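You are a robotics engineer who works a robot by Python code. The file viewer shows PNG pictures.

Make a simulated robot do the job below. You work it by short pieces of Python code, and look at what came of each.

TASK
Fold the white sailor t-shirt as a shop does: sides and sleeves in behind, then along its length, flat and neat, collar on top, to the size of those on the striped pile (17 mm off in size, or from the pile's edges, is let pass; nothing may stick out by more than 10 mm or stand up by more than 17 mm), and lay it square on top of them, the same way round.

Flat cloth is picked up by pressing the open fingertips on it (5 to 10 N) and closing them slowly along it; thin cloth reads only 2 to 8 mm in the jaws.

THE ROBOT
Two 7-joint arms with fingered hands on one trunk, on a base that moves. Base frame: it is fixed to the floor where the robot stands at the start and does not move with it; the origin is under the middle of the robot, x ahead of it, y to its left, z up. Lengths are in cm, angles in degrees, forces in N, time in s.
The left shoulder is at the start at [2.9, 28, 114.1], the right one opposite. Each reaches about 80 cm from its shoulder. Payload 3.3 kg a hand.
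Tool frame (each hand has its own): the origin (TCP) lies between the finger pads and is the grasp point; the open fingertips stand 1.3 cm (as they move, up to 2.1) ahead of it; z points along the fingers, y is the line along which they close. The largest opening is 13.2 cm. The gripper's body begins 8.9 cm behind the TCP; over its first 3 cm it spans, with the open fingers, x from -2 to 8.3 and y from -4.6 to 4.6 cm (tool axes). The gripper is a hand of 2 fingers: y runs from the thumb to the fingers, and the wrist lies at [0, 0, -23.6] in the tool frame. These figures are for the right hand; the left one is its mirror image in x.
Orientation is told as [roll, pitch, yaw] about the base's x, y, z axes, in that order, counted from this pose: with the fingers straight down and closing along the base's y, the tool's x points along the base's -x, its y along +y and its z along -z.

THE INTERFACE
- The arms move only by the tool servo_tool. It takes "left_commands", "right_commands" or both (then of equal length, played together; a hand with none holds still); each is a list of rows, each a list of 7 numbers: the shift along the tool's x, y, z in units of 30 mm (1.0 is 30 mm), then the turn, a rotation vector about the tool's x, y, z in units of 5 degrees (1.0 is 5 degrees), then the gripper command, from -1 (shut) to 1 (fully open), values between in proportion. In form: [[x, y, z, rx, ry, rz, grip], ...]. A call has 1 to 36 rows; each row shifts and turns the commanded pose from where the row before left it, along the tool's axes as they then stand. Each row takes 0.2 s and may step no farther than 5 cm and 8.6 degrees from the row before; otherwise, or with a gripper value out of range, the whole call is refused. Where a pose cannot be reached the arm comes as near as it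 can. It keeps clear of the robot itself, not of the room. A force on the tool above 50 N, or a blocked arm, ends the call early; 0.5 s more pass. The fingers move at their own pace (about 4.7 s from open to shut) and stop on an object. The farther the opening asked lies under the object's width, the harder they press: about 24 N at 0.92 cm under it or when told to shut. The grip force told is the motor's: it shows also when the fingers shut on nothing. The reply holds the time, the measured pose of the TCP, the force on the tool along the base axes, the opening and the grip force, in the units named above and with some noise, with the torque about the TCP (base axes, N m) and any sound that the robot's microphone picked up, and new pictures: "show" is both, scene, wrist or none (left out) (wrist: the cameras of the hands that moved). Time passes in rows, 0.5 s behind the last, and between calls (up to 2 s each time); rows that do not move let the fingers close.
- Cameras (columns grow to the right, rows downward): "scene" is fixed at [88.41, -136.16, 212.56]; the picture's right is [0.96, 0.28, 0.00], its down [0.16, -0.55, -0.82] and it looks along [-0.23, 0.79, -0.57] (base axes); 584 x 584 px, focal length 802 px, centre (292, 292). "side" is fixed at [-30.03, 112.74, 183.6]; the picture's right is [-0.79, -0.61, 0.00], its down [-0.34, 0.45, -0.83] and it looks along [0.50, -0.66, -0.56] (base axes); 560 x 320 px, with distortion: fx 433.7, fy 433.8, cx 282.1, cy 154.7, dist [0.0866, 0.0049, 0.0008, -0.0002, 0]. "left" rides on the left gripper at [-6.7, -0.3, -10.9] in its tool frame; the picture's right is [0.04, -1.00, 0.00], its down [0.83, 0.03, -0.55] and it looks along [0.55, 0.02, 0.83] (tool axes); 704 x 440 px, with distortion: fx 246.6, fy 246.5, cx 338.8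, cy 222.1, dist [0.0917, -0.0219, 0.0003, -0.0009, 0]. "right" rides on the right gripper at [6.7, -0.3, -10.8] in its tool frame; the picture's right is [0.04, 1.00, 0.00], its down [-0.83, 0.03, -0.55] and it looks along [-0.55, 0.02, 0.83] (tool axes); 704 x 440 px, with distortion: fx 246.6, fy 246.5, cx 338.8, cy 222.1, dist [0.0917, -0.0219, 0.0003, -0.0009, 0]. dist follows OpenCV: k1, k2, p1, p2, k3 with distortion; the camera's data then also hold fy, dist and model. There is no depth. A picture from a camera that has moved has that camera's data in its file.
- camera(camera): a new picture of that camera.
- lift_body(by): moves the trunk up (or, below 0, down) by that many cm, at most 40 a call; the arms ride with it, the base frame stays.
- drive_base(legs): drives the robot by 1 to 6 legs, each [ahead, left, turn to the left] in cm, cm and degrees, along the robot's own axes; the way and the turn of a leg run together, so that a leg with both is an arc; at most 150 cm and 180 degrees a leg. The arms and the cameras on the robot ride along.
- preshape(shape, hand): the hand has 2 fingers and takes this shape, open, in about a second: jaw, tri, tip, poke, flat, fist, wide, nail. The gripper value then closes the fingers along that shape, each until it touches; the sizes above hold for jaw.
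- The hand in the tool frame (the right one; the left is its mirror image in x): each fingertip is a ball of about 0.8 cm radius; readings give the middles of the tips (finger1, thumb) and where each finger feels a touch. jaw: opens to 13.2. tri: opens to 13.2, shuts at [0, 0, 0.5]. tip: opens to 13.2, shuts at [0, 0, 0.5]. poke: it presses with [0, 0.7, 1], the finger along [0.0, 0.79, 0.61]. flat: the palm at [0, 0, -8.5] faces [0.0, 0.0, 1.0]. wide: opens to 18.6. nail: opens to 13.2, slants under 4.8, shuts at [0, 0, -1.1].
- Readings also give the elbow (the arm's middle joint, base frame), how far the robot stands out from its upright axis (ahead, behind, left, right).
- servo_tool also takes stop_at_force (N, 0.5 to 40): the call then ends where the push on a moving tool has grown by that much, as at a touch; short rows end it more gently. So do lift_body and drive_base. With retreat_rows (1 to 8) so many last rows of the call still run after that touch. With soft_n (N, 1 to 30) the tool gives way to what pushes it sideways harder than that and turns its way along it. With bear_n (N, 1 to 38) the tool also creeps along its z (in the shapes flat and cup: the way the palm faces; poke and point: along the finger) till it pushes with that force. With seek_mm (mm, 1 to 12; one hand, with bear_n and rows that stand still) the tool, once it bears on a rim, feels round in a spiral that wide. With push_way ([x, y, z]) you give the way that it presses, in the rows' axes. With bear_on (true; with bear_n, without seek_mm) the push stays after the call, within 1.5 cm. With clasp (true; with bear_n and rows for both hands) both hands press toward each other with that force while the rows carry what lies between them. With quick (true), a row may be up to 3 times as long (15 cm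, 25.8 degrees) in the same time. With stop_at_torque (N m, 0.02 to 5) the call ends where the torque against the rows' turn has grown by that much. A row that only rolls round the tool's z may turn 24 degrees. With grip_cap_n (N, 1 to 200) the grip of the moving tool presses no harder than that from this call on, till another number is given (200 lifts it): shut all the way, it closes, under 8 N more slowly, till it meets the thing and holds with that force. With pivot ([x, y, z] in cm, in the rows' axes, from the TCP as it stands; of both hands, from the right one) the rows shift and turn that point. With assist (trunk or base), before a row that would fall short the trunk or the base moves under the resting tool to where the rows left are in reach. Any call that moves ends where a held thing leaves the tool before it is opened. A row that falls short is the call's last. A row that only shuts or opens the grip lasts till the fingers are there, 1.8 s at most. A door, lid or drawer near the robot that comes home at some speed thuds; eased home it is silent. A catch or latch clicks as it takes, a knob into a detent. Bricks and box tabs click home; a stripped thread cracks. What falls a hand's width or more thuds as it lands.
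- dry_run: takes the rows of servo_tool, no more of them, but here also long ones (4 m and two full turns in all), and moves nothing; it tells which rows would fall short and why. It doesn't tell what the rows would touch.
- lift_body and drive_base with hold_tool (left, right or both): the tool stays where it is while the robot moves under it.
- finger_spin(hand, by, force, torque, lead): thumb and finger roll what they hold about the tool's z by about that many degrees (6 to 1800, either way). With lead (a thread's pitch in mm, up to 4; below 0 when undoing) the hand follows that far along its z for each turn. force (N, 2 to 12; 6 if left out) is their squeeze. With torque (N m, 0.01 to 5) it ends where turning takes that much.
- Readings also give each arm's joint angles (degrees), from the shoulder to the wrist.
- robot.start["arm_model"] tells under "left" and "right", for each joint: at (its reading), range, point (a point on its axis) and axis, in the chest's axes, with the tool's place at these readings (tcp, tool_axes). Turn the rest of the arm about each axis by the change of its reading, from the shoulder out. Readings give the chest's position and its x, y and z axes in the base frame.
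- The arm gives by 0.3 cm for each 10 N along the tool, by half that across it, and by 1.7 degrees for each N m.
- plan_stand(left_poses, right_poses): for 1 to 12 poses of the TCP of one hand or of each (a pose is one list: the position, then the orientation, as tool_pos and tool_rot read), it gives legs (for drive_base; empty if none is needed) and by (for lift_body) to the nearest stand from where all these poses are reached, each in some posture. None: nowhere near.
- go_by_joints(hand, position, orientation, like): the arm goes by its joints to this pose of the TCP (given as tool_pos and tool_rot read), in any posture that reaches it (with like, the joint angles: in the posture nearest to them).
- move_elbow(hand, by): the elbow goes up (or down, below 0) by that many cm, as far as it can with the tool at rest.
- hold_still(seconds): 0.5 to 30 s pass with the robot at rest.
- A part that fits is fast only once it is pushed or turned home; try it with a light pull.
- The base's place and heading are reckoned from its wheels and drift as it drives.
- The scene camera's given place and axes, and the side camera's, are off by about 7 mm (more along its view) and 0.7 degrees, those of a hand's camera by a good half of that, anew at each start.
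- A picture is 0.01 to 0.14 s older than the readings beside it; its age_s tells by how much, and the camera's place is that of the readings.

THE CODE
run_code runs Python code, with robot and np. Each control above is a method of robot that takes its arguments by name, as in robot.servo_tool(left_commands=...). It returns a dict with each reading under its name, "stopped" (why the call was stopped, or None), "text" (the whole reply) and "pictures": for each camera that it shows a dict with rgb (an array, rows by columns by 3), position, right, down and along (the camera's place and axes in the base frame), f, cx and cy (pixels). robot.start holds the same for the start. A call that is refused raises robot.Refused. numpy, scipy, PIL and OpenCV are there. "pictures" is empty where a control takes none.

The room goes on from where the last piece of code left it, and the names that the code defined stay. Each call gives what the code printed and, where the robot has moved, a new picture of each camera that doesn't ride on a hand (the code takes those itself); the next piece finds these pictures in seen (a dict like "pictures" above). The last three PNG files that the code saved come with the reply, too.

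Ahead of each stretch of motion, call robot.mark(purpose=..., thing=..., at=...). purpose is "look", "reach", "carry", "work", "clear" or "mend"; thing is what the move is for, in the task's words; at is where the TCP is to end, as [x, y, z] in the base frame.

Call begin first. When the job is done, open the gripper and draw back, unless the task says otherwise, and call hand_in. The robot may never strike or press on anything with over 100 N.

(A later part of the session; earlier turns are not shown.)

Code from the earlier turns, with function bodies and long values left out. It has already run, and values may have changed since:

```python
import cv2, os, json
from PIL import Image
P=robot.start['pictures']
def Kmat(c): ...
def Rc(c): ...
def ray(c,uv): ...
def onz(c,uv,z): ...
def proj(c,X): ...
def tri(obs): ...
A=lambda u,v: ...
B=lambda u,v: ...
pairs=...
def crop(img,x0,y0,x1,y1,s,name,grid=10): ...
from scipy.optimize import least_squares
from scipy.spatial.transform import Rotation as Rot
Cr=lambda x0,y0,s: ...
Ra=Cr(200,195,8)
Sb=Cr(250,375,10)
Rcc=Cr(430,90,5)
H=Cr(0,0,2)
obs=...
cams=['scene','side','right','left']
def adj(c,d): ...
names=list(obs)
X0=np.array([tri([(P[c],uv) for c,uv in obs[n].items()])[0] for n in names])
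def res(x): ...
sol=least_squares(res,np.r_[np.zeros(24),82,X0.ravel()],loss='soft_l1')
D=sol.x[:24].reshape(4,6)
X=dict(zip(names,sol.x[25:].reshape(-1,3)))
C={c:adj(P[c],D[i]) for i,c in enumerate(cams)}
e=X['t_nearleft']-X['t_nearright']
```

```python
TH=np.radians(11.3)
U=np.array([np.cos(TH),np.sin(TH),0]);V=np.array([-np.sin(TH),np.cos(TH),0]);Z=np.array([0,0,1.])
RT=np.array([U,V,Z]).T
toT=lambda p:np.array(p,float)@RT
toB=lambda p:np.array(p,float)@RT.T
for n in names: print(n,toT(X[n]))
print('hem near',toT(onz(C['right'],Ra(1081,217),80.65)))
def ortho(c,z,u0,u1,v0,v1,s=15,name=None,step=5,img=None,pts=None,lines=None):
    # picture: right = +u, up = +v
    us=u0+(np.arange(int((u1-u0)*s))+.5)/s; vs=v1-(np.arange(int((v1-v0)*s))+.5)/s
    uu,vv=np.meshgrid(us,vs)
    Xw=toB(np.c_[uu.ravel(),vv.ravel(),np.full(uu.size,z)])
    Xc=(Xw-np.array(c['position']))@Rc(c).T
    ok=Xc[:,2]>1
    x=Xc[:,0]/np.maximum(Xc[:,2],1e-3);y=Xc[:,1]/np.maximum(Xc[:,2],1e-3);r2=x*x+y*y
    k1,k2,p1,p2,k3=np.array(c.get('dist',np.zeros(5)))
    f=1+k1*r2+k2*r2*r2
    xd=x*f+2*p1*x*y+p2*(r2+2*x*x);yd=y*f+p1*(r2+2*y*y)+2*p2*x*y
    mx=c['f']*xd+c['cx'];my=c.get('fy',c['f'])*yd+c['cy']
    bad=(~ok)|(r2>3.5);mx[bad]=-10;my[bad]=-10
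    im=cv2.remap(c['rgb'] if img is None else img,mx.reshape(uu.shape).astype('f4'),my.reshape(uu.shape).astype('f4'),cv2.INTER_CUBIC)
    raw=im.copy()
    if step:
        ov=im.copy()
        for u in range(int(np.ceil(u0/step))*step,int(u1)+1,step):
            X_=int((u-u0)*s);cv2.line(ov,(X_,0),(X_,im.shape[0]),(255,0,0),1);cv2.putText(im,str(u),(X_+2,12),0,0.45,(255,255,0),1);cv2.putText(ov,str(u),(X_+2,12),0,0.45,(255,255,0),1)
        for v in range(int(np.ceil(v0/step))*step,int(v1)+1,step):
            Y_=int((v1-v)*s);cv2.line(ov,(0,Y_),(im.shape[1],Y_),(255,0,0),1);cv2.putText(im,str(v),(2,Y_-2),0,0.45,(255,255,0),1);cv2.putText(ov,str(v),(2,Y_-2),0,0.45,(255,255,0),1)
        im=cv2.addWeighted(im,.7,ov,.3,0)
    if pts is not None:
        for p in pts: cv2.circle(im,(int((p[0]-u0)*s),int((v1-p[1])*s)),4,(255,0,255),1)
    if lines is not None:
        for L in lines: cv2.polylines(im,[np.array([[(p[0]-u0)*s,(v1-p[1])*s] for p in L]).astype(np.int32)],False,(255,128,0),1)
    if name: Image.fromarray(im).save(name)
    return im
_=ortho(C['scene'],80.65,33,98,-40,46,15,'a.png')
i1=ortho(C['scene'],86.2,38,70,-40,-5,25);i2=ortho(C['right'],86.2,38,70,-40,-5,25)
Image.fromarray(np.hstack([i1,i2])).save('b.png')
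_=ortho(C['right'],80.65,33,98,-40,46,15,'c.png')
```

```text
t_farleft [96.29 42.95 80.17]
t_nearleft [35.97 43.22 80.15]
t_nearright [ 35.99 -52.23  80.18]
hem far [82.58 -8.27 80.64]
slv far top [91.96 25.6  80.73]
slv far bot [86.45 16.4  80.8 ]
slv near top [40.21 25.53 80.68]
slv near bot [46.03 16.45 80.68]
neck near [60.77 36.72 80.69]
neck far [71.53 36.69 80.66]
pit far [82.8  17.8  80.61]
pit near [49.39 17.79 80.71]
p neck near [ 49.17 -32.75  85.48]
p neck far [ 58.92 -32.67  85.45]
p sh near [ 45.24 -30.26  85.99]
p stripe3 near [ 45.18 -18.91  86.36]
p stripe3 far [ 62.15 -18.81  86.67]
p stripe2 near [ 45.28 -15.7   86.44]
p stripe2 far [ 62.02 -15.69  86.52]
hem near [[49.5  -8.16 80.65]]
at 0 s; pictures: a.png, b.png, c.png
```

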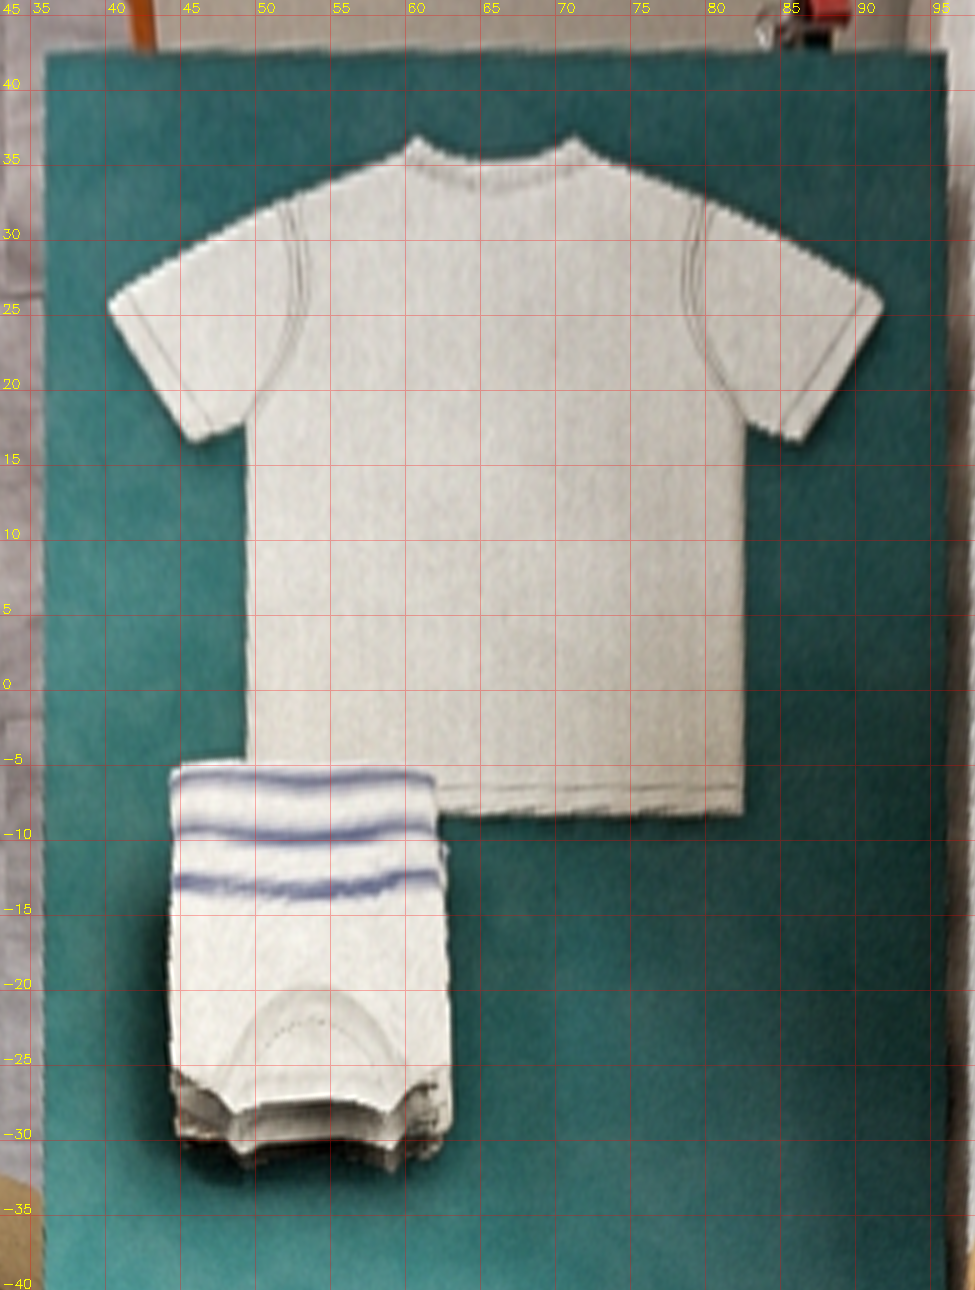

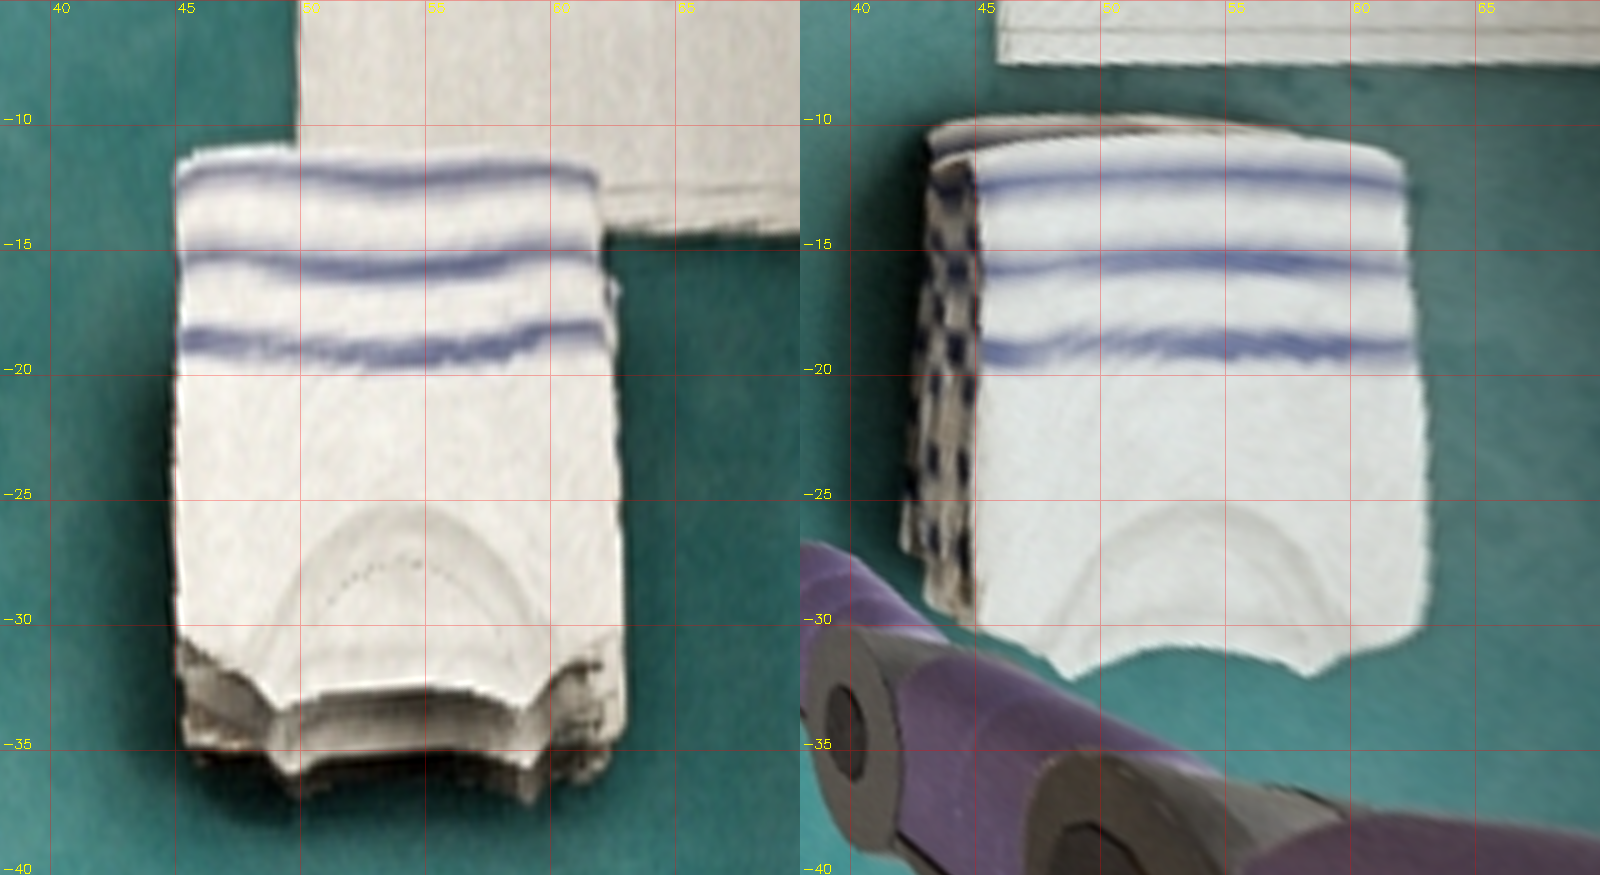

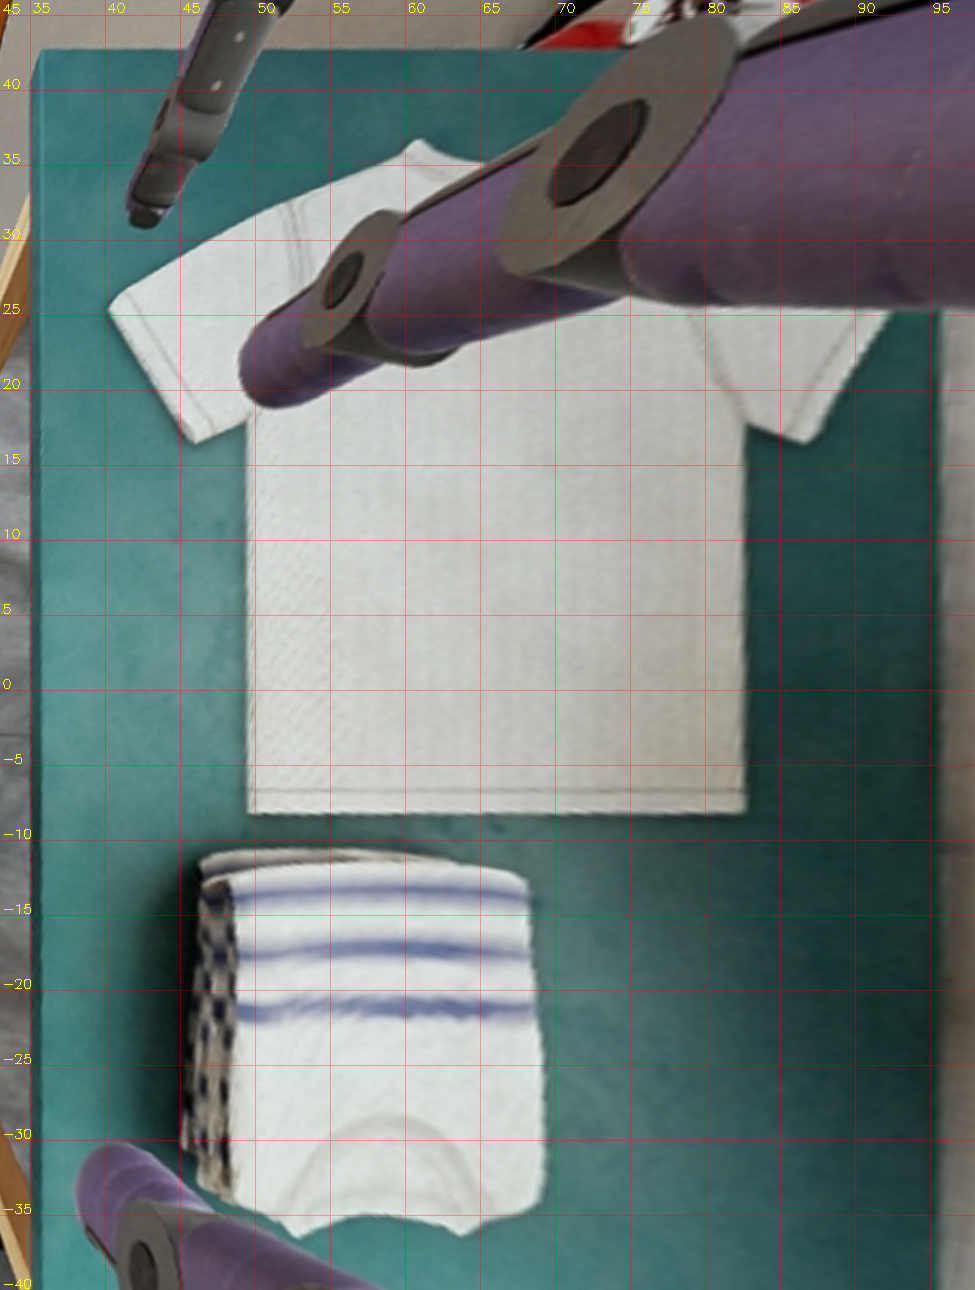

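```python
R0=np.diag([-1.,1,-1])
def rpy2R(r): return Rot.from_euler('xyz',r,degrees=True).as_matrix()@R0
def R2rpy(R): return Rot.from_matrix(R@R0.T).as_euler('xyz',degrees=True)
def pose(uvz,R): return list(map(float,np.r_[toB(uvz),R2rpy(R)]))
Ry=lambda a:Rot.from_euler('y',a,degrees=True).as_matrix()
Rx=lambda a:Rot.from_euler('x',a,degrees=True).as_matrix()
Rz=lambda a:Rot.from_euler('z',a,degrees=True).as_matrix()
for u in (60,70,80,88):
  for tilt in (0,30):
    R=RT@Ry(-tilt)@R0
    try:
        r=robot.plan_stand(left_poses=[pose([u,24,81.5],R)],right_poses=[pose([min(u,81),-5,81.5],R)])
        print(u,tilt,r['text'])
    except Exception as e: print(u,tilt,e)
crop(P['scene']['rgb'],0,230,260,584,4,'a.png')
crop(P['side']['rgb'],320,80,540,320,5,'b.png')
```

```text
60 0 legs: [[15.0, 7.5, 0.0], [0.0, 0.0, 15.0]]
by: 0.0
60 30 legs: [[7.5, 7.5, 0.0]]
by: -10.0
70 0 legs: [[22.5, 7.5, 0.0], [0.0, 0.0, 15.0]]
by: -10.0
70 30 legs: [[15.0, 15.0, 0.0]]
by: -10.0
80 0 legs: None
by: None
80 30 legs: [[22.5, 7.5, 0.0], [0.0, 0.0, 15.0]]
by: -10.0
88 0 legs: None
by: None
88 30 legs: [[22.5, 15.0, 0.0]]
by: -10.0
at 0 s; pictures: scene, side, a.png, b.png
```

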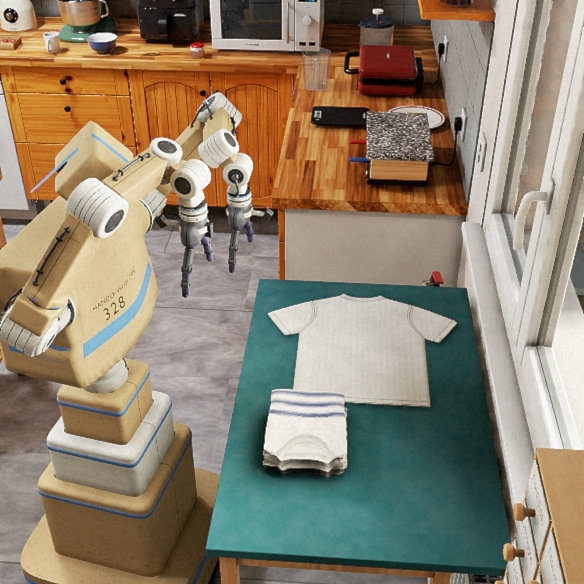

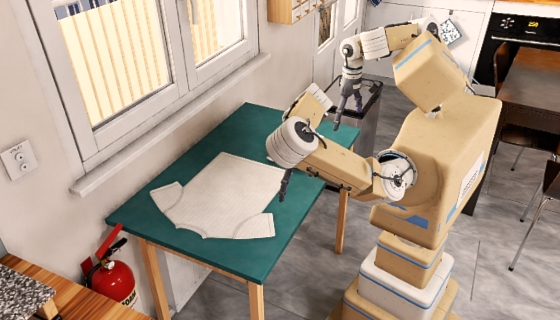

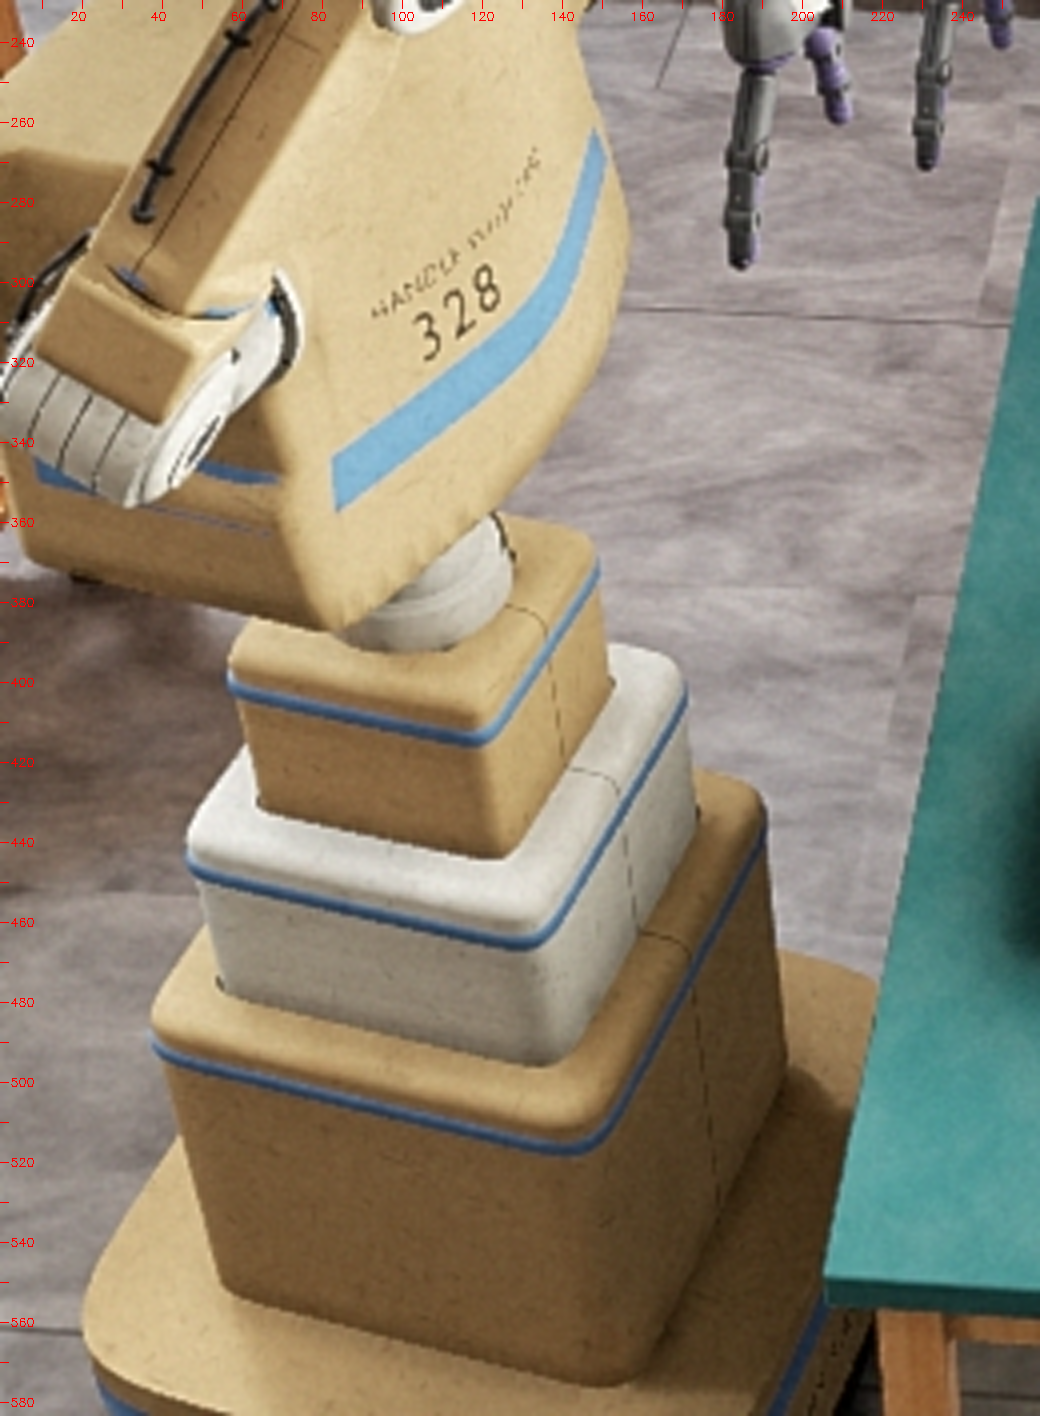

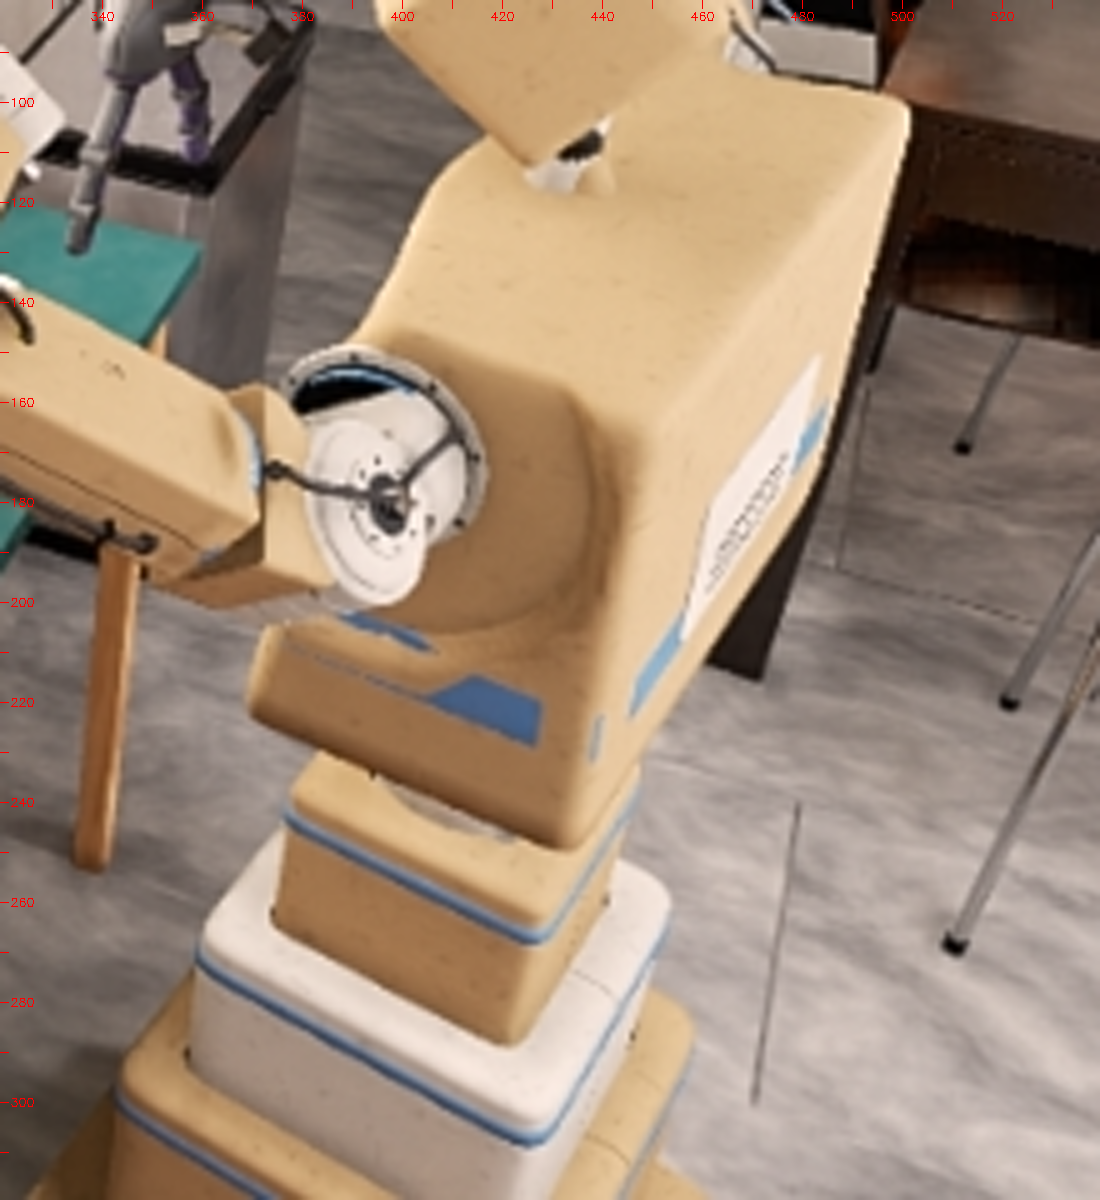

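```python
def ony(c,uv,y):
    d=ray(c,uv)[0];p=np.array(c['position']);return p+d*(y-p[1])/d[1]
Ca=Cr(0,230,4)
for nm,uv in dict(top=(549,636),topbase=(563,765),white=(624,808),whitebase=(637,930),bot=(692,972),botbase=(722,1235),chest=(545,500),cheststripe=(535,385)).items():
    print(nm,ony(C['scene'],Ca(*uv),0.1))
AM=robot.start['arm_model']
def fk(h,q,full=False):
    m=AM[h];T=np.eye(4);pts=[]
    for a0,p,ax,qq in zip(m['at'],m['point'],m['axis'],q):
        ax=np.array(ax)/np.linalg.norm(ax);R=Rot.from_rotvec(ax*np.radians(qq-a0)).as_matrix()
        M=np.eye(4);M[:3,:3]=R;M[:3,3]=np.array(p)-R@np.array(p)
        pts.append((T[:3,:3]@np.array(p)+T[:3,3],T[:3,:3]@ax))
        T=T@M
    pos=T[:3,:3]@np.array(m['tcp'])+T[:3,3];R=T[:3,:3]@np.array(m['tool_axes']).T
    return (pos,R,pts) if full else (pos,R)
for h in('left','right'):
    p,R,pts=fk(h,np.zeros(7),True);print(h,p,'\n',R)
    for a,b in pts:print(a,b)
```

```text
top [ 9.8   0.1  75.34]
topbase [ 9.46  0.1  63.97]
white [13.49  0.1  61.15]
whitebase [13.24  0.1  49.56]
bot [16.99  0.1  46.54]
botbase [16.85  0.1  18.58]
chest [10.88  0.1  86.75]
cheststripe [11.3   0.1  95.72]
left [  1.88  27.97 -79.51] 
 [[-0.  1.  0.]
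 [ 1.  0.  0.]
 [ 0.  0. -1.]]
[ 1.67 21.21  0.12] [ 0. -1. -0.]
[ 1.67 27.82  0.13] [1. 0. 0.]
[ 1.69 27.83 -8.6 ] [-0. -0.  1.]
[  4.58  27.87 -28.98] [ 0. -1. -0.]
[  1.79  27.91 -48.79] [1. 0. 0.]
[  1.81  27.92 -55.87] [ 0. -1. -0.]
[  1.83  27.93 -61.37] [-0. -0.  1.]
right [  1.91 -28.08 -79.6 ] 
 [[-0.  1.  0.]
 [ 1.  0.  0.]
 [ 0.  0. -1.]]
[  1.68 -21.62   0.05] [ 0. -1. -0.]
[  1.68 -28.23   0.05] [-1. -0. -0.]
[  1.71 -28.21  -8.69] [ 0.  0. -1.]
[  4.59 -28.18 -29.07] [ 0. -1. -0.]
[  1.83 -28.14 -48.88] [-1. -0. -0.]
[  1.84 -28.13 -55.96] [ 0. -1. -0.]
[  1.86 -28.12 -61.46] [ 0.  0. -1.]
at 0 s; pictures: none, as the robot has not moved
```

```python
S={'last':robot.start}
def cur(h,r=None):
    r=r or S['last']; return np.array(r[h+'_tool_pos'],float),rpy2R(r[h+'_tool_rot'])
def rows_from(p,R,poses,grips):
    rows=[]
    for (p2,R2),g in zip(poses,grips):
        d=R.T@(p2-p)/3.0; w=np.degrees(Rot.from_matrix(R.T@R2).as_rotvec())/5.0
        rows.append([float(x) for x in np.r_[d,w,g]]); p,R=p2,R2
    return rows
p,R=cur('right')
for x in (52,56,58,60,64,70):
    r=robot.dry_run(right_commands=rows_from(p,R,[(np.array([x,-28,81.5]),R0)],[1]))
    print(x,r['text'])
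print(r.keys())
```

```text
52 every row is in reach
right fingertips at the last pose, as now bent (base frame): [[51.9, -20.7, 81.1], [51.9, -35.5, 81.1]]
56 right hand would fall short: row 1 (row 1: joint 3 at its end (1 is at the shoulder); short by 1.7 cm and 0.0 degrees; another posture of the arm reaches the last pose; with assist the robot looks for a place from which the rows are in reach)
right fingertips at the last pose, as now bent (base frame): [[55.9, -20.7, 81.1], [55.9, -35.5, 81.1]]
58 right hand would fall short: row 1 (row 1: joint 3 at its end (1 is at the shoulder); short by 5.2 cm and 0.0 degrees; another posture of the arm reaches the last pose; with assist the robot looks for a place from which the rows are in reach)
right fingertips at the last pose, as now bent (base frame): [[57.9, -20.7, 81.1], [57.9, -35.5, 81.1]]
60 right hand would fall short: row 1 (row 1: joint 3 at its end (1 is at the shoulder); short by 8.7 cm and 0.0 degrees; the last pose is in reach with the trunk moved by -10.0 cm; with assist the robot looks for a place from which the rows are in reach)
right fingertips at the last pose, as now bent (base frame): [[59.9, -20.7, 81.1], [59.9, -35.5, 81.1]]
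64 right hand would fall short: row 1 (row 1: joint 3 at its end (1 is at the shoulder); short by 15.4 cm and 0.0 degrees; no clear posture reaches the last pose from here; it does with the base 10.0 cm ahead and 0.0 to the left; it does with the tool turned by [0.0, -30.0, 0.0] degrees about the base axes; with assist the robot looks for a place from which the rows are in reach)
right fingertips at the last pose, as now bent (base frame): [[63.9, -20.7, 81.1], [63.9, -35.5, 81.1]]
70 right hand would fall short: row 1 (row 1: joint 3 at its end (1 is at the shoulder); short by 24.3 cm and 0.0 degrees; no clear posture reaches the last pose from here; it does with the base 20.0 cm ahead and 0.0 to the left; with assist the robot looks for a place from which the rows are in reach)
right fingertips at the last pose, as now bent (base frame): [[69.9, -20.7, 81.1], [69.9, -35.5, 81.1]]
dict_keys(['stopped', 'text', 'right hand would fall short', 'right fingertips at the last pose, as now bent (base frame)', 'pictures'])
at 0 s; pictures: scene, side
```

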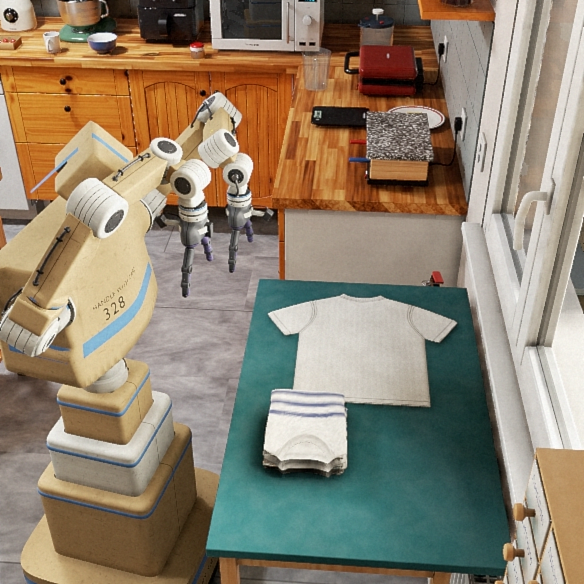

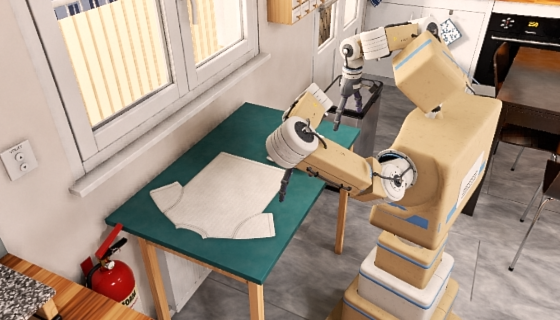

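```python
def rotm(ax,a):
    K=np.array([[0,-ax[2],ax[1]],[ax[2],0,-ax[0]],[-ax[1],ax[0],0]]);return np.eye(3)+np.sin(a)*K+(1-np.cos(a))*K@K
MOD={}
for h in('left','right'):
    p,R,pts=fk(h,np.zeros(7),True)
    MOD[h]=dict(p=p,R=Rot.from_matrix(R).as_matrix(),pt=np.array([a for a,b in pts]),ax=np.array([b/np.linalg.norm(b) for a,b in pts]),lim=np.array(AM[h]['range']))
def fk2(h,q):
    m=MOD[h];R=np.eye(3);t=np.zeros(3);P_=[];A_=[]
    for i in range(7):
        P_.append(R@m['pt'][i]+t);A_.append(R@m['ax'][i])
        Ri=rotm(m['ax'][i],np.radians(q[i]));t=t+R@(m['pt'][i]-Ri@m['pt'][i]);R=R@Ri
    return R@m['p']+t,R@m['R'],np.array(P_),np.array(A_)
def ik(h,p,R,q0,it=60,k=0.3):
    lim=MOD[h]['lim'];q=np.array(q0,float);mid=lim.mean(1);half=(lim[:,1]-lim[:,0])/2
    for n in range(it):
        pp,RR,P_,A_=fk2(h,q)
        e=np.r_[p-pp,30*Rot.from_matrix(R@RR.T).as_rotvec()]
        J=np.vstack([np.cross(A_,pp-P_).T,30*A_.T])
        Ji=J.T@np.linalg.inv(J@J.T+2*np.eye(6))
        s=(q-mid)/half;g=-k*s**7 if n<it-12 else 0*s
        dq=Ji@e+(np.eye(7)-np.linalg.pinv(J)@J)@g
        dq=np.degrees(dq);m=np.abs(dq).max()
        if m>15:dq*=15/m
        q=np.clip(q+dq,lim[:,0],lim[:,1])
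    pp,RR,P_,A_=fk2(h,q)
    err=np.linalg.norm(np.r_[p-pp,30*Rot.from_matrix(R@RR.T).as_rotvec()])
    return q,err,min((q-lim[:,0]).min(),(lim[:,1]-q).min()),P_
# closing along x, camera inboard: left tool y=+x ; right tool y=+x
RU=np.array([[0,1,0],[1,0,0],[0,0,-1.]]).T
for dz in (0,8,15):
  print('trunk',dz)
  for y in (30,22,14,6):
    s=''
    q=np.array([60,30,0,70,0,-90,0.])
    for x in (56,53,50,45,40,35,30,26,23,20,17):
        q,err,mg,P_=ik('left',np.array([x,y,81.7-114.1-dz]),RU,q)
        s+=f' {x}:{"X" if err>.2 else int(mg)}'
        if x in(45,26): s+=str(np.round(q).astype(int).tolist()).replace(' ','')
    print(y,s)
```

```text
trunk 0
30  56:16 53:5 50:X 45:X[37,3,1,88,3,-115,-5] 40:X 35:X 30:X 26:X[13,18,-9,144,20,-115,-3] 23:X 20:X 17:X
22  56:17 53:6 50:X 45:X[37,-3,-9,87,6,-115,4] 40:X 35:X 30:X 26:X[21,15,-30,144,24,-115,16] 23:X 20:X 17:X
14  56:X 53:10 50:2 45:X[40,-9,-19,81,11,-115,11] 40:X 35:X 30:X 26:X[21,2,-39,137,17,-115,29] 23:X 20:X 17:X
6  56:X 53:0 50:2 45:X[44,-17,-26,68,17,-115,15] 40:X 35:X 30:X 26:X[21,-9,-46,121,11,-115,39] 23:X 20:X 17:X
trunk 8
30  56:X 53:X 50:X 45:X[61,4,-147,2,84,114,-91] 40:X 35:X 30:X 26:X[89,-23,-147,79,84,115,61] 23:X 20:X 17:X
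22  56:X 53:18 50:13 45:4[31,-4,-7,79,1,-110,7] 40:X 35:X 30:X 26:X[-2,6,-20,127,10,-115,12] 23:X 20:X 17:X
14  56:X 53:11 50:15 45:6[35,-13,-3,70,-31,-108,39] 40:1 35:X 30:X 26:X[4,3,-35,121,9,-115,27] 23:X 20:X 17:X
6  56:X 53:X 50:4 45:6[52,-16,-9,38,-65,-93,84] 40:5 35:0 30:X 26:X[11,-4,-47,110,10,-115,38] 23:X 20:X 17:X
trunk 15
30  56:X 53:X 50:25 45:18[28,1,5,68,-10,-97,5] 40:12 35:9 30:7 26:7[-10,5,-3,117,16,-108,-11] 23:8 20:9 17:12
22  56:X 53:X 50:19 45:18[30,-4,-2,66,-20,-96,23] 40:12 35:9 30:7 26:7[-7,7,-20,116,13,-108,8] 23:8 20:9 17:11
14  56:X 53:X 50:12 45:16[39,-7,-9,50,-48,-89,59] 40:12 35:10 30:8 26:7[-1,4,-35,110,11,-108,25] 23:7 20:7 17:8
6  56:X 53:X 50:X 45:7[43,-15,-19,39,-27,-84,51] 40:8 35:10 30:10 26:8[6,-3,-47,100,11,-106,36] 23:7 20:7 17:7
at 0 s; pictures: none, as the robot has not moved
```

```python
for dz in (11,13,17,20):
  print('trunk',dz)
  for y in (30,22,14,6,0):
    s=''
    q=np.array([20,5,0,90,0,-100,0.])
    for x in (14,17,20,25,30,35,40,45,48,50,51,52,53,54,55):
        q2,err,mg,P_=ik('left',np.array([x,y,81.7-114.1-dz]),RU,q)
        if err<.2:q=q2
        s+=f' {x}:{"X" if err>.2 else int(mg)}'
    print(y,s)
# legs
print('leg foot nearleft',toT(onz(C['right'],H(888,160),0)),toT(onz(C['right'],H(884,180),0)),'nearright',toT(onz(C['right'],H(495,233),0)),toT(onz(C['right'],H(500,248),0)))
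print('base corners',toT(onz(C['right'],H(530,70),18.5)),onz(C['right'],H(530,70),18.5),onz(C['right'],H(830,60),18.5),onz(C['right'],H(680,131),18.5))
print('counter end', toT(onz(C['right'],H(1133,143),88)),toT(onz(C['scene'],(277,207),88)))
print(tri([(C['right'],H(1133,143)),(C['scene'],(277,207))]))
```

```text
trunk 11
30  14:1 17:3 20:0 25:X 30:X 35:0 40:4 45:10 48:14 50:18 51:21 52:23 53:23 54:20 55:X
22  14:2 17:2 20:0 25:X 30:X 35:1 40:4 45:10 48:15 50:17 51:17 52:18 53:19 54:11 55:X
14  14:0 17:X 20:X 25:X 30:0 35:2 40:6 45:13 48:11 50:12 51:14 52:12 53:X 54:X 55:X
6  14:X 17:X 20:X 25:0 30:2 35:5 40:9 45:5 48:6 50:X 51:X 52:X 53:X 54:X 55:X
0  14:X 17:0 20:0 25:2 30:5 35:5 40:1 45:X 48:X 50:X 51:X 52:X 53:X 54:X 55:X
trunk 13
30  14:5 17:7 20:5 25:3 30:3 35:4 40:8 45:14 48:19 50:23 51:23 52:23 53:23 54:X 55:X
22  14:6 17:6 20:4 25:3 30:3 35:5 40:8 45:14 48:18 50:17 51:18 52:20 53:18 54:X 55:X
14  14:5 17:4 20:3 25:3 30:4 35:6 40:10 45:12 48:12 50:13 51:12 52:X 53:X 54:X 55:X
6  14:3 17:3 20:3 25:4 30:6 35:9 40:8 45:6 48:5 50:X 51:X 52:X 53:X 54:X 55:X
0  14:3 17:4 20:4 25:6 30:9 35:5 40:1 45:X 48:X 50:X 51:X 52:X 53:X 54:X 55:X
trunk 17
30  14:13 17:16 20:13 25:11 30:11 35:13 40:16 45:22 48:22 50:23 51:24 52:X 53:X 54:X 55:X
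22  14:14 17:15 20:13 25:11 30:11 35:13 40:17 45:18 48:18 50:19 51:18 52:X 53:X 54:X 55:X
14  14:14 17:13 20:12 25:11 30:12 35:14 40:15 45:13 48:14 50:X 51:X 52:X 53:X 54:X 55:X
6  14:11 17:11 20:11 25:12 30:14 35:11 40:8 45:7 48:X 50:X 51:X 52:X 53:X 54:X 55:X
0  14:12 17:12 20:13 25:13 30:9 35:5 40:3 45:X 48:X 50:X 51:X 52:X 53:X 54:X 55:X
trunk 20
30  14:20 17:22 20:20 25:17 30:17 35:19 40:22 45:21 48:22 50:9 51:X 52:X 53:X 54:X 55:X
22  14:21 17:22 20:20 25:18 30:18 35:19 40:19 45:18 48:20 50:X 51:X 52:X 53:X 54:X 55:X
14  14:20 17:19 20:18 25:18 30:18 35:18 40:15 45:15 48:9 50:X 51:X 52:X 53:X 54:X 55:X
6  14:18 17:18 20:18 25:19 30:15 35:11 40:10 45:1 48:X 50:X 51:X 52:X 53:X 54:X 55:X
0  14:18 17:19 20:17 25:12 30:8 35:6 40:1 45:X 48:X 50:X 51:X 52:X 53:X 54:X 55:X
leg foot nearleft [[37.94 39.67  0.  ]] [[41.54 39.2   0.  ]] nearright [[ 38.42 -48.02   0.  ]] [[ 41.63 -48.09   0.  ]]
base corners [[ 13.34 -26.26  18.5 ]] [[ 18.23 -23.14  18.5 ]] [[14.91 26.05 18.5 ]] [[25.07  1.93 18.5 ]]
counter end [[27.99 23.25 88.  ]] [[38.62 72.46 88.  ]]
(array([ 31.6 ,  15.26, 117.07]), [11.92, 11.92])
at 0 s; pictures: none, as the robot has not moved
```

```python
def do(r):
    S['last']=r
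    keep=['t','stopped']+[h+'_'+k for h in('left','right') for k in('tool_pos','tool_rot','force','width','grip_force','joint angles')]+['robot x, y, heading','chest position']
    return r
def leg_to(u,v,hd,frm=None):
    x,y,h=frm if frm is not None else S['last']['robot x, y, heading']
    t=toB([u,v,0])[:2]-[x,y];a=np.radians(h)
    d=np.array([[np.cos(a),np.sin(a)],[-np.sin(a),np.cos(a)]])@t
    th=np.radians(hd+np.degrees(TH)-h)
    if abs(th)>1e-4:
        Vm=np.array([[np.sin(th),-(1-np.cos(th))],[1-np.cos(th),np.sin(th)]])/th
        d=np.linalg.solve(Vm,d)
    return [float(d[0]),float(d[1]),float(np.degrees(th))]
robot.mark(purpose='reach',thing='near side of the white sailor t-shirt',at=[float(x) for x in toB([43.4,25.3,81.8])])
r=do(robot.lift_body(by=15));print(r['text'])
lg=leg_to(8,5,0);print(lg)
r=do(robot.drive_base(legs=[lg]));print(r['text'])
```

```text
t: 2.4
left_tool_pos: [29.08, 29.04, 116.82]
left_tool_rot: [-0.1, 0.2, 0.1]
left_force: [0.3, 0.6, -0.1]
left_ft_torque: [-0.1, 0.06, 0.0]
left_width: 13.2
left_grip_force: 0.0
left_shape: jaw
left_fingertips: [[-0.03, 7.37, 0.56], [0.01, -7.53, 0.48]]
left_joint angles: [141.5, 44.7, -109.0, 127.5, -83.5, 39.1, -100.9]
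left_elbow: [17.1, 46.6, 146.1]
right_tool_pos: [28.39, 1.74, 127.89]
right_tool_rot: [-0.1, 0.1, 0.0]
right_force: [-0.1, 0.2, 0.4]
right_ft_torque: [-0.04, -0.03, -0.01]
right_width: 13.2
right_grip_force: 0.1
right_shape: jaw
right_fingertips: [[0.05, 7.46, 0.49], [-0.08, -7.4, 0.55]]
right_joint angles: [152.8, -18.2, -105.8, 67.5, -83.8, 68.0, 80.5]
right_elbow: [15.3, -16.3, 152.5]
trunk travel left (down, up): [-57.3, 18.8]
robot x, y, heading: [-0.35, 0.06, -0.2]
stands out: [38.0, 28.0, 54.0, 34.0]
chest position: [0.53, 0.24, 129.07]
chest axes: [[0.9999, 0.0, -0.0105], [0.0, 1.0, -0.0019], [0.0105, 0.0019, 0.9999]]
[7.814474769076476, 5.692328481573974, 11.500000000000002]
t: 5.1
left_tool_pos: [29.82, 40.88, 116.81]
left_tool_rot: [-0.2, 0.3, 11.8]
left_force: [0.4, -0.4, 0.0]
left_ft_torque: [0.08, 0.06, 0.0]
left_width: 13.2
left_grip_force: 0.0
left_shape: jaw
left_fingertips: [[-0.03, 7.37, 0.56], [0.01, -7.53, 0.48]]
left_joint angles: [141.5, 44.7, -109.1, 127.3, -83.6, 39.1, -101.1]
left_elbow: [14.4, 55.5, 146.1]
right_tool_pos: [34.65, 13.96, 127.8]
right_tool_rot: [-0.2, 0.2, 11.7]
right_force: [0.1, -0.1, 0.1]
right_ft_torque: [0.01, 0.0, 0.0]
right_width: 13.2
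right_grip_force: 0.0
right_shape: jaw
right_fingertips: [[0.05, 7.46, 0.49], [-0.08, -7.4, 0.55]]
right_joint angles: [159.2, -14.5, -114.8, 78.3, -53.3, 73.2, 103.2]
right_elbow: [23.8, -8.8, 154.4]
trunk travel left (down, up): [-57.3, 18.8]
robot x, y, heading: [7.18, 6.13, 11.7]
stands out: [38.0, 28.0, 54.0, 34.0]
chest position: [7.65, 6.88, 129.07]
chest axes: [[0.9794, 0.2016, -0.0109], [-0.2016, 0.9795, -0.0027], [0.0102, 0.0048, 0.9999]]
at 5 s; pictures: scene, side
```

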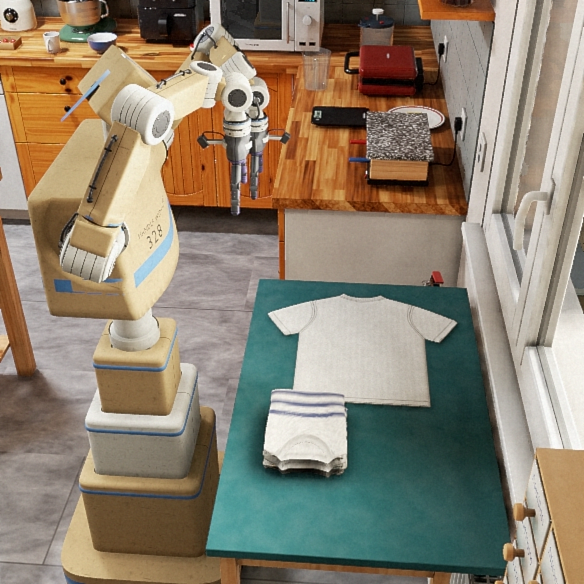

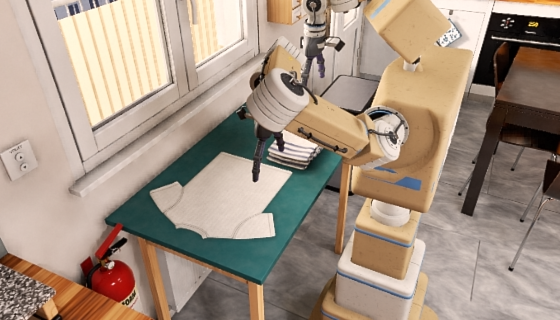

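```python
RUt=np.array([[0,1,0],[1,0,0],[0,0,-1.]]).T   # tool axes in table frame: x=+v, y=+u, z down
def chest(r=None):
    r=r or S['last'];return np.array(r['chest position']),Rot.from_matrix(np.array(r['chest axes']).T).as_matrix()
def ikT(h,uvz,Rt,q0,**k):
    cp,cR=chest();return ik(h,cR.T@(toB(uvz)-cp),cR.T@RT@Rt,q0,**k)
ql=ikT('left',[43.5,25.3,92],RUt,[20,10,0,90,0,-100,0])
qr=ikT('right',[52,-5.5,92],RUt,[20,10,0,90,0,-100,0])
print(ql[:3],qr[:3])
for z in (82,86,90,94):
    print(z,ikT('left',[43.5,25.3,z],RUt,ql[0])[:3],ikT('right',[52,-5.5,z],RUt,qr[0])[:3])
for u,z in ((29,87),(33,90),(41,93),(48,88)):
    print(u,z,ikT('left',[u,28.3,z],RUt,ql[0])[:3])
for u,z in ((36,84),(41,86),(45,83)):
    print(u,z,ikT('right',[u,-2.5,z],RUt,qr[0])[:3])
```

```text
(array([  17.3 ,   -0.78,  -16.98,  111.27,    6.66, -115.  ,   10.9 ]), np.float64(8.541995099907849), np.float64(0.0)) (array([  35.16,  -10.53,  -25.78,   78.4 ,   15.66, -114.75,   13.07]), np.float64(1.5581564635611463e-14), np.float64(0.24595460712274075))
82 (array([  10.28,    0.36,  -18.76,   96.89,   12.22, -106.44,    6.39]), np.float64(2.951727758322968e-14), np.float64(8.555448736398887)) (array([ 30.46, -12.07, -21.26,  63.13,   8.36, -95.28,  16.32]), np.float64(1.9426771204718543e-14), np.float64(10.932516858206009))
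86 (array([  12.32,    0.68,  -18.73,  103.2 ,   10.53, -114.61,    8.31]), np.float64(1.2016645092323697e-14), np.float64(0.38869545180799037)) (array([  31.85,  -11.25,  -25.19,   70.01,   17.82, -103.55,   10.14]), np.float64(2.185826514830774e-14), np.float64(11.45489535415831))
90 (array([  15.26,   -0.18,  -17.54,  108.67,    7.69, -115.  ,   10.25]), np.float64(5.398334864035577), np.float64(0.0)) (array([  34.07,  -10.39,  -26.64,   75.82,   18.44, -111.26,   10.84]), np.float64(1.6564499287631262e-14), np.float64(3.7442851791250007))
94 (array([  19.88,   -1.19,  -16.79,  113.85,    6.42, -115.  ,   11.22]), np.float64(11.989417355074504), np.float64(0.0)) (array([  36.65,  -10.66,  -25.46,   80.47,   14.68, -115.  ,   14.02]), np.float64(2.1509195819814777), np.float64(0.0))
29 87 (array([ -12.94,   13.09,  -23.26,  135.21,   13.42, -115.  ,   13.6 ]), np.float64(2.207733578705034), np.float64(0.0))
33 90 (array([  -2.46,    8.83,  -20.  ,  133.42,   11.74, -115.  ,   10.99]), np.float64(8.787916191818377), np.float64(0.0))
41 93 (array([  13.99,    1.68,  -13.17,  120.52,    6.67, -115.  ,    7.27]), np.float64(12.35209804198061), np.float64(0.0))
48 88 (array([  20.45,    0.01,  -11.82,   95.7 ,    9.23, -115.  ,    2.46]), np.float64(0.3925067505568296), np.float64(0.0))
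36 84 (array([   9.03,   -1.48,  -45.27,  103.64,   14.12, -111.29,   32.22]), np.float64(2.011798513378659e-14), np.float64(3.7050794012189954))
41 86 (array([  16.41,   -5.56,  -40.09,   96.4 ,   15.85, -112.93,   25.72]), np.float64(1.5117203021628154e-14), np.float64(2.0666206255326927))
45 83 (array([  20.55,   -9.11,  -35.82,   81.65,   19.71, -103.93,   17.74]), np.float64(2.2656287938781378e-14), np.float64(11.072999553018448))
at 5 s; pictures: none, as the robot has not moved
```

```python
RL=lambda t:Ry(-t)@RUt   # fingers lean forward (toward +u) by t
ql0=[10,0,-18,97,12,-106,6];qr0=[30,-12,-21,63,8,-95,16]
def show(h,uvz,R,q0):
    q,e,m,P_=ikT(h,uvz,R,q0);cp,cR=chest()
    print(h,uvz,np.round(q).astype(int),round(e,2),round(m,1),'elbow',toT(cp+cR@P_[3]),'wrist',toT(cp+cR@P_[5]));return q
for u,z,t in ((45,93,20),(45,91,15),(43.5,86,5),(43.5,82,0),(29,84,0),(30,85,5),(33,88,15),(41,92,20),(46,89,12),(52,84,0),(58,83,0)):
    show('left',[u,28,z],RL(t),ql0)
for u,z,t in ((52,93,15),(52,88,5),(36,83.5,0),(41,86,10),(45,83,0)):
    show('right',[u,-3,z],RL(t),qr0)
```

```text
left [45, 28, 93] [   7   10  -22  126   13 -110   11] 0.0 4.7 elbow [ 16.19  37.25 100.75] wrist [ 36.91  28.   115.21]
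left [45, 28, 91] [   8    7  -19  120   12 -111    8] 0.0 3.7 elbow [ 16.75  35.89 100.7 ] wrist [ 38.88  28.   113.83]
left [43.5, 28, 86] [   8    4  -16  109   12 -111    5] 0.0 4.1 elbow [ 16.82  34.21 100.6 ] wrist [ 41.44  28.   109.55]
left [43.5, 28, 82] [   9    2  -15   98   13 -107    1] 0.0 8.3 elbow [ 17.57  33.2  100.76] wrist [ 43.5   28.   105.64]
left [29, 28, 84] [ -15   13  -24  130   15 -111   13] 0.0 3.9 elbow [  5.24  38.53 100.83] wrist [ 29.    27.99 107.64]
left [30, 28, 85] [ -15   17  -27  133   15 -108   16] 0.0 7.2 elbow [  5.14  40.15 101.21] wrist [ 27.94  27.99 108.55]
left [33, 28, 88] [ -13   23  -30  139   13 -103   25] 0.0 5.3 elbow [  6.33  42.86 101.84] wrist [ 26.88  27.99 110.83]
left [41, 28, 92] [   0   15  -25  133   13 -109   16] 0.0 6.2 elbow [ 12.68  39.43 100.65] wrist [ 32.91  27.99 114.21]
left [46, 28, 89] [  10    5  -18  113   13 -110    6] 0.0 5.5 elbow [ 17.65  34.91 100.84] wrist [ 41.08  28.   112.12]
left [52, 28, 84] [  26   -2  -11   78   13 -104   -2] 0.0 11.3 elbow [ 25.56  31.55 104.16] wrist [ 52.    28.   107.64]
left [58, 28, 83] [ 40  -4  -6  51   4 -92   3] 0.0 18.5 elbow [ 31.18  30.65 108.71] wrist [ 58.    28.   106.64]
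right [52, -3, 93] [  30   -5  -39   93   16 -108   24] 0.0 7.0 elbow [ 26.71 -18.43 105.11] wrist [ 45.88  -3.01 115.83]
right [52, -3, 88] [  31  -11  -31   76   16 -104   17] 0.0 11.0 elbow [ 27.04 -15.83 105.98] wrist [ 49.94  -3.01 111.55]
right [36, -3, 83.5] [   8   -1  -44  104   13 -110   32] 0.0 4.6 elbow [ 16.55 -20.42 100.62] wrist [ 36.    -3.01 107.14]
right [41, -3, 86] [  14    2  -47  105   12 -107   36] 0.0 8.3 elbow [ 19.29 -21.7  101.23] wrist [ 36.89  -3.01 109.28]
right [45, -3, 83] [  20   -9  -34   83   17 -104   19] 0.0 10.9 elbow [ 22.36 -16.93 103.03] wrist [ 45.    -3.01 106.64]
at 5 s; pictures: none, as the robot has not moved
```

```python
def gbj(h,uvz,Rt,q0):
    q=ikT(h,uvz,Rt,q0)[0];ps=pose(uvz,RT@Rt)
    return do(robot.go_by_joints(hand=h,position=ps[:3],orientation=ps[3:],like=[float(x) for x in q]))
def curT(h):
    p,R=cur(h);return toT(p),RT.T@R
def st(r=None):
    r=r or S['last']
    print('t',r['t'],'stopped',r['stopped'])
    for h in('left','right'):
        p,R=cur(h,r);Rr=RT.T@R
        print(h,toT(p),'z-axis',Rr[:,2],'y',Rr[:,1],'F',toT(r[h+'_force']),'w',r[h+'_width'],'gf',r[h+'_grip_force'],'q',r[h+'_joint angles'],'tips',r[h+'_fingertips'])
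    for k in r:
        if any(s in k for s in('touch','sound','short','feel','heard','mean')): print(k,r[k])
robot.mark(purpose='reach',thing='near sleeve of the white sailor t-shirt',at=[float(x) for x in toB([43.6,25.2,81.8])])
r=gbj('left',[45,25,92],RL(20),ql0);print(r['text'])
```

```text
t: 9.8
left_tool_pos: [39.29, 33.38, 91.99]
left_tool_rot: [20.0, 0.1, -78.7]
left_force: [-0.2, -2.3, 1.0]
left_ft_torque: [0.35, 0.04, 0.17]
left_width: 13.2
left_grip_force: 0.0
left_shape: jaw
left_fingertips: [[-0.03, 7.37, 0.56], [0.01, -7.44, 0.53]]
left_joint angles: [8.6, 10.7, -28.3, 123.9, 10.8, -108.7, 19.3]
left_elbow: [9.2, 39.6, 100.9]
right_tool_pos: [34.58, 13.79, 127.81]
right_tool_rot: [-0.1, 0.1, 11.6]
right_force: [0.2, -0.2, 0.1]
right_ft_torque: [0.02, 0.03, -0.01]
right_width: 13.2
right_grip_force: 0.1
right_shape: jaw
right_fingertips: [[0.05, 7.46, 0.49], [-0.08, -7.4, 0.55]]
right_joint angles: [159.1, -14.6, -114.8, 78.1, -53.5, 73.2, 103.1]
right_elbow: [23.8, -8.7, 154.4]
trunk travel left (down, up): [-57.3, 18.8]
robot x, y, heading: [7.16, 6.1, 11.7]
stands out: [45.0, 28.0, 39.0, 34.0]
chest position: [7.56, 6.63, 129.07]
chest axes: [[0.9795, 0.2013, -0.01], [-0.2014, 0.9795, -0.0011], [0.0096, 0.0031, 0.9999]]
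at 10 s; pictures: scene, side
```

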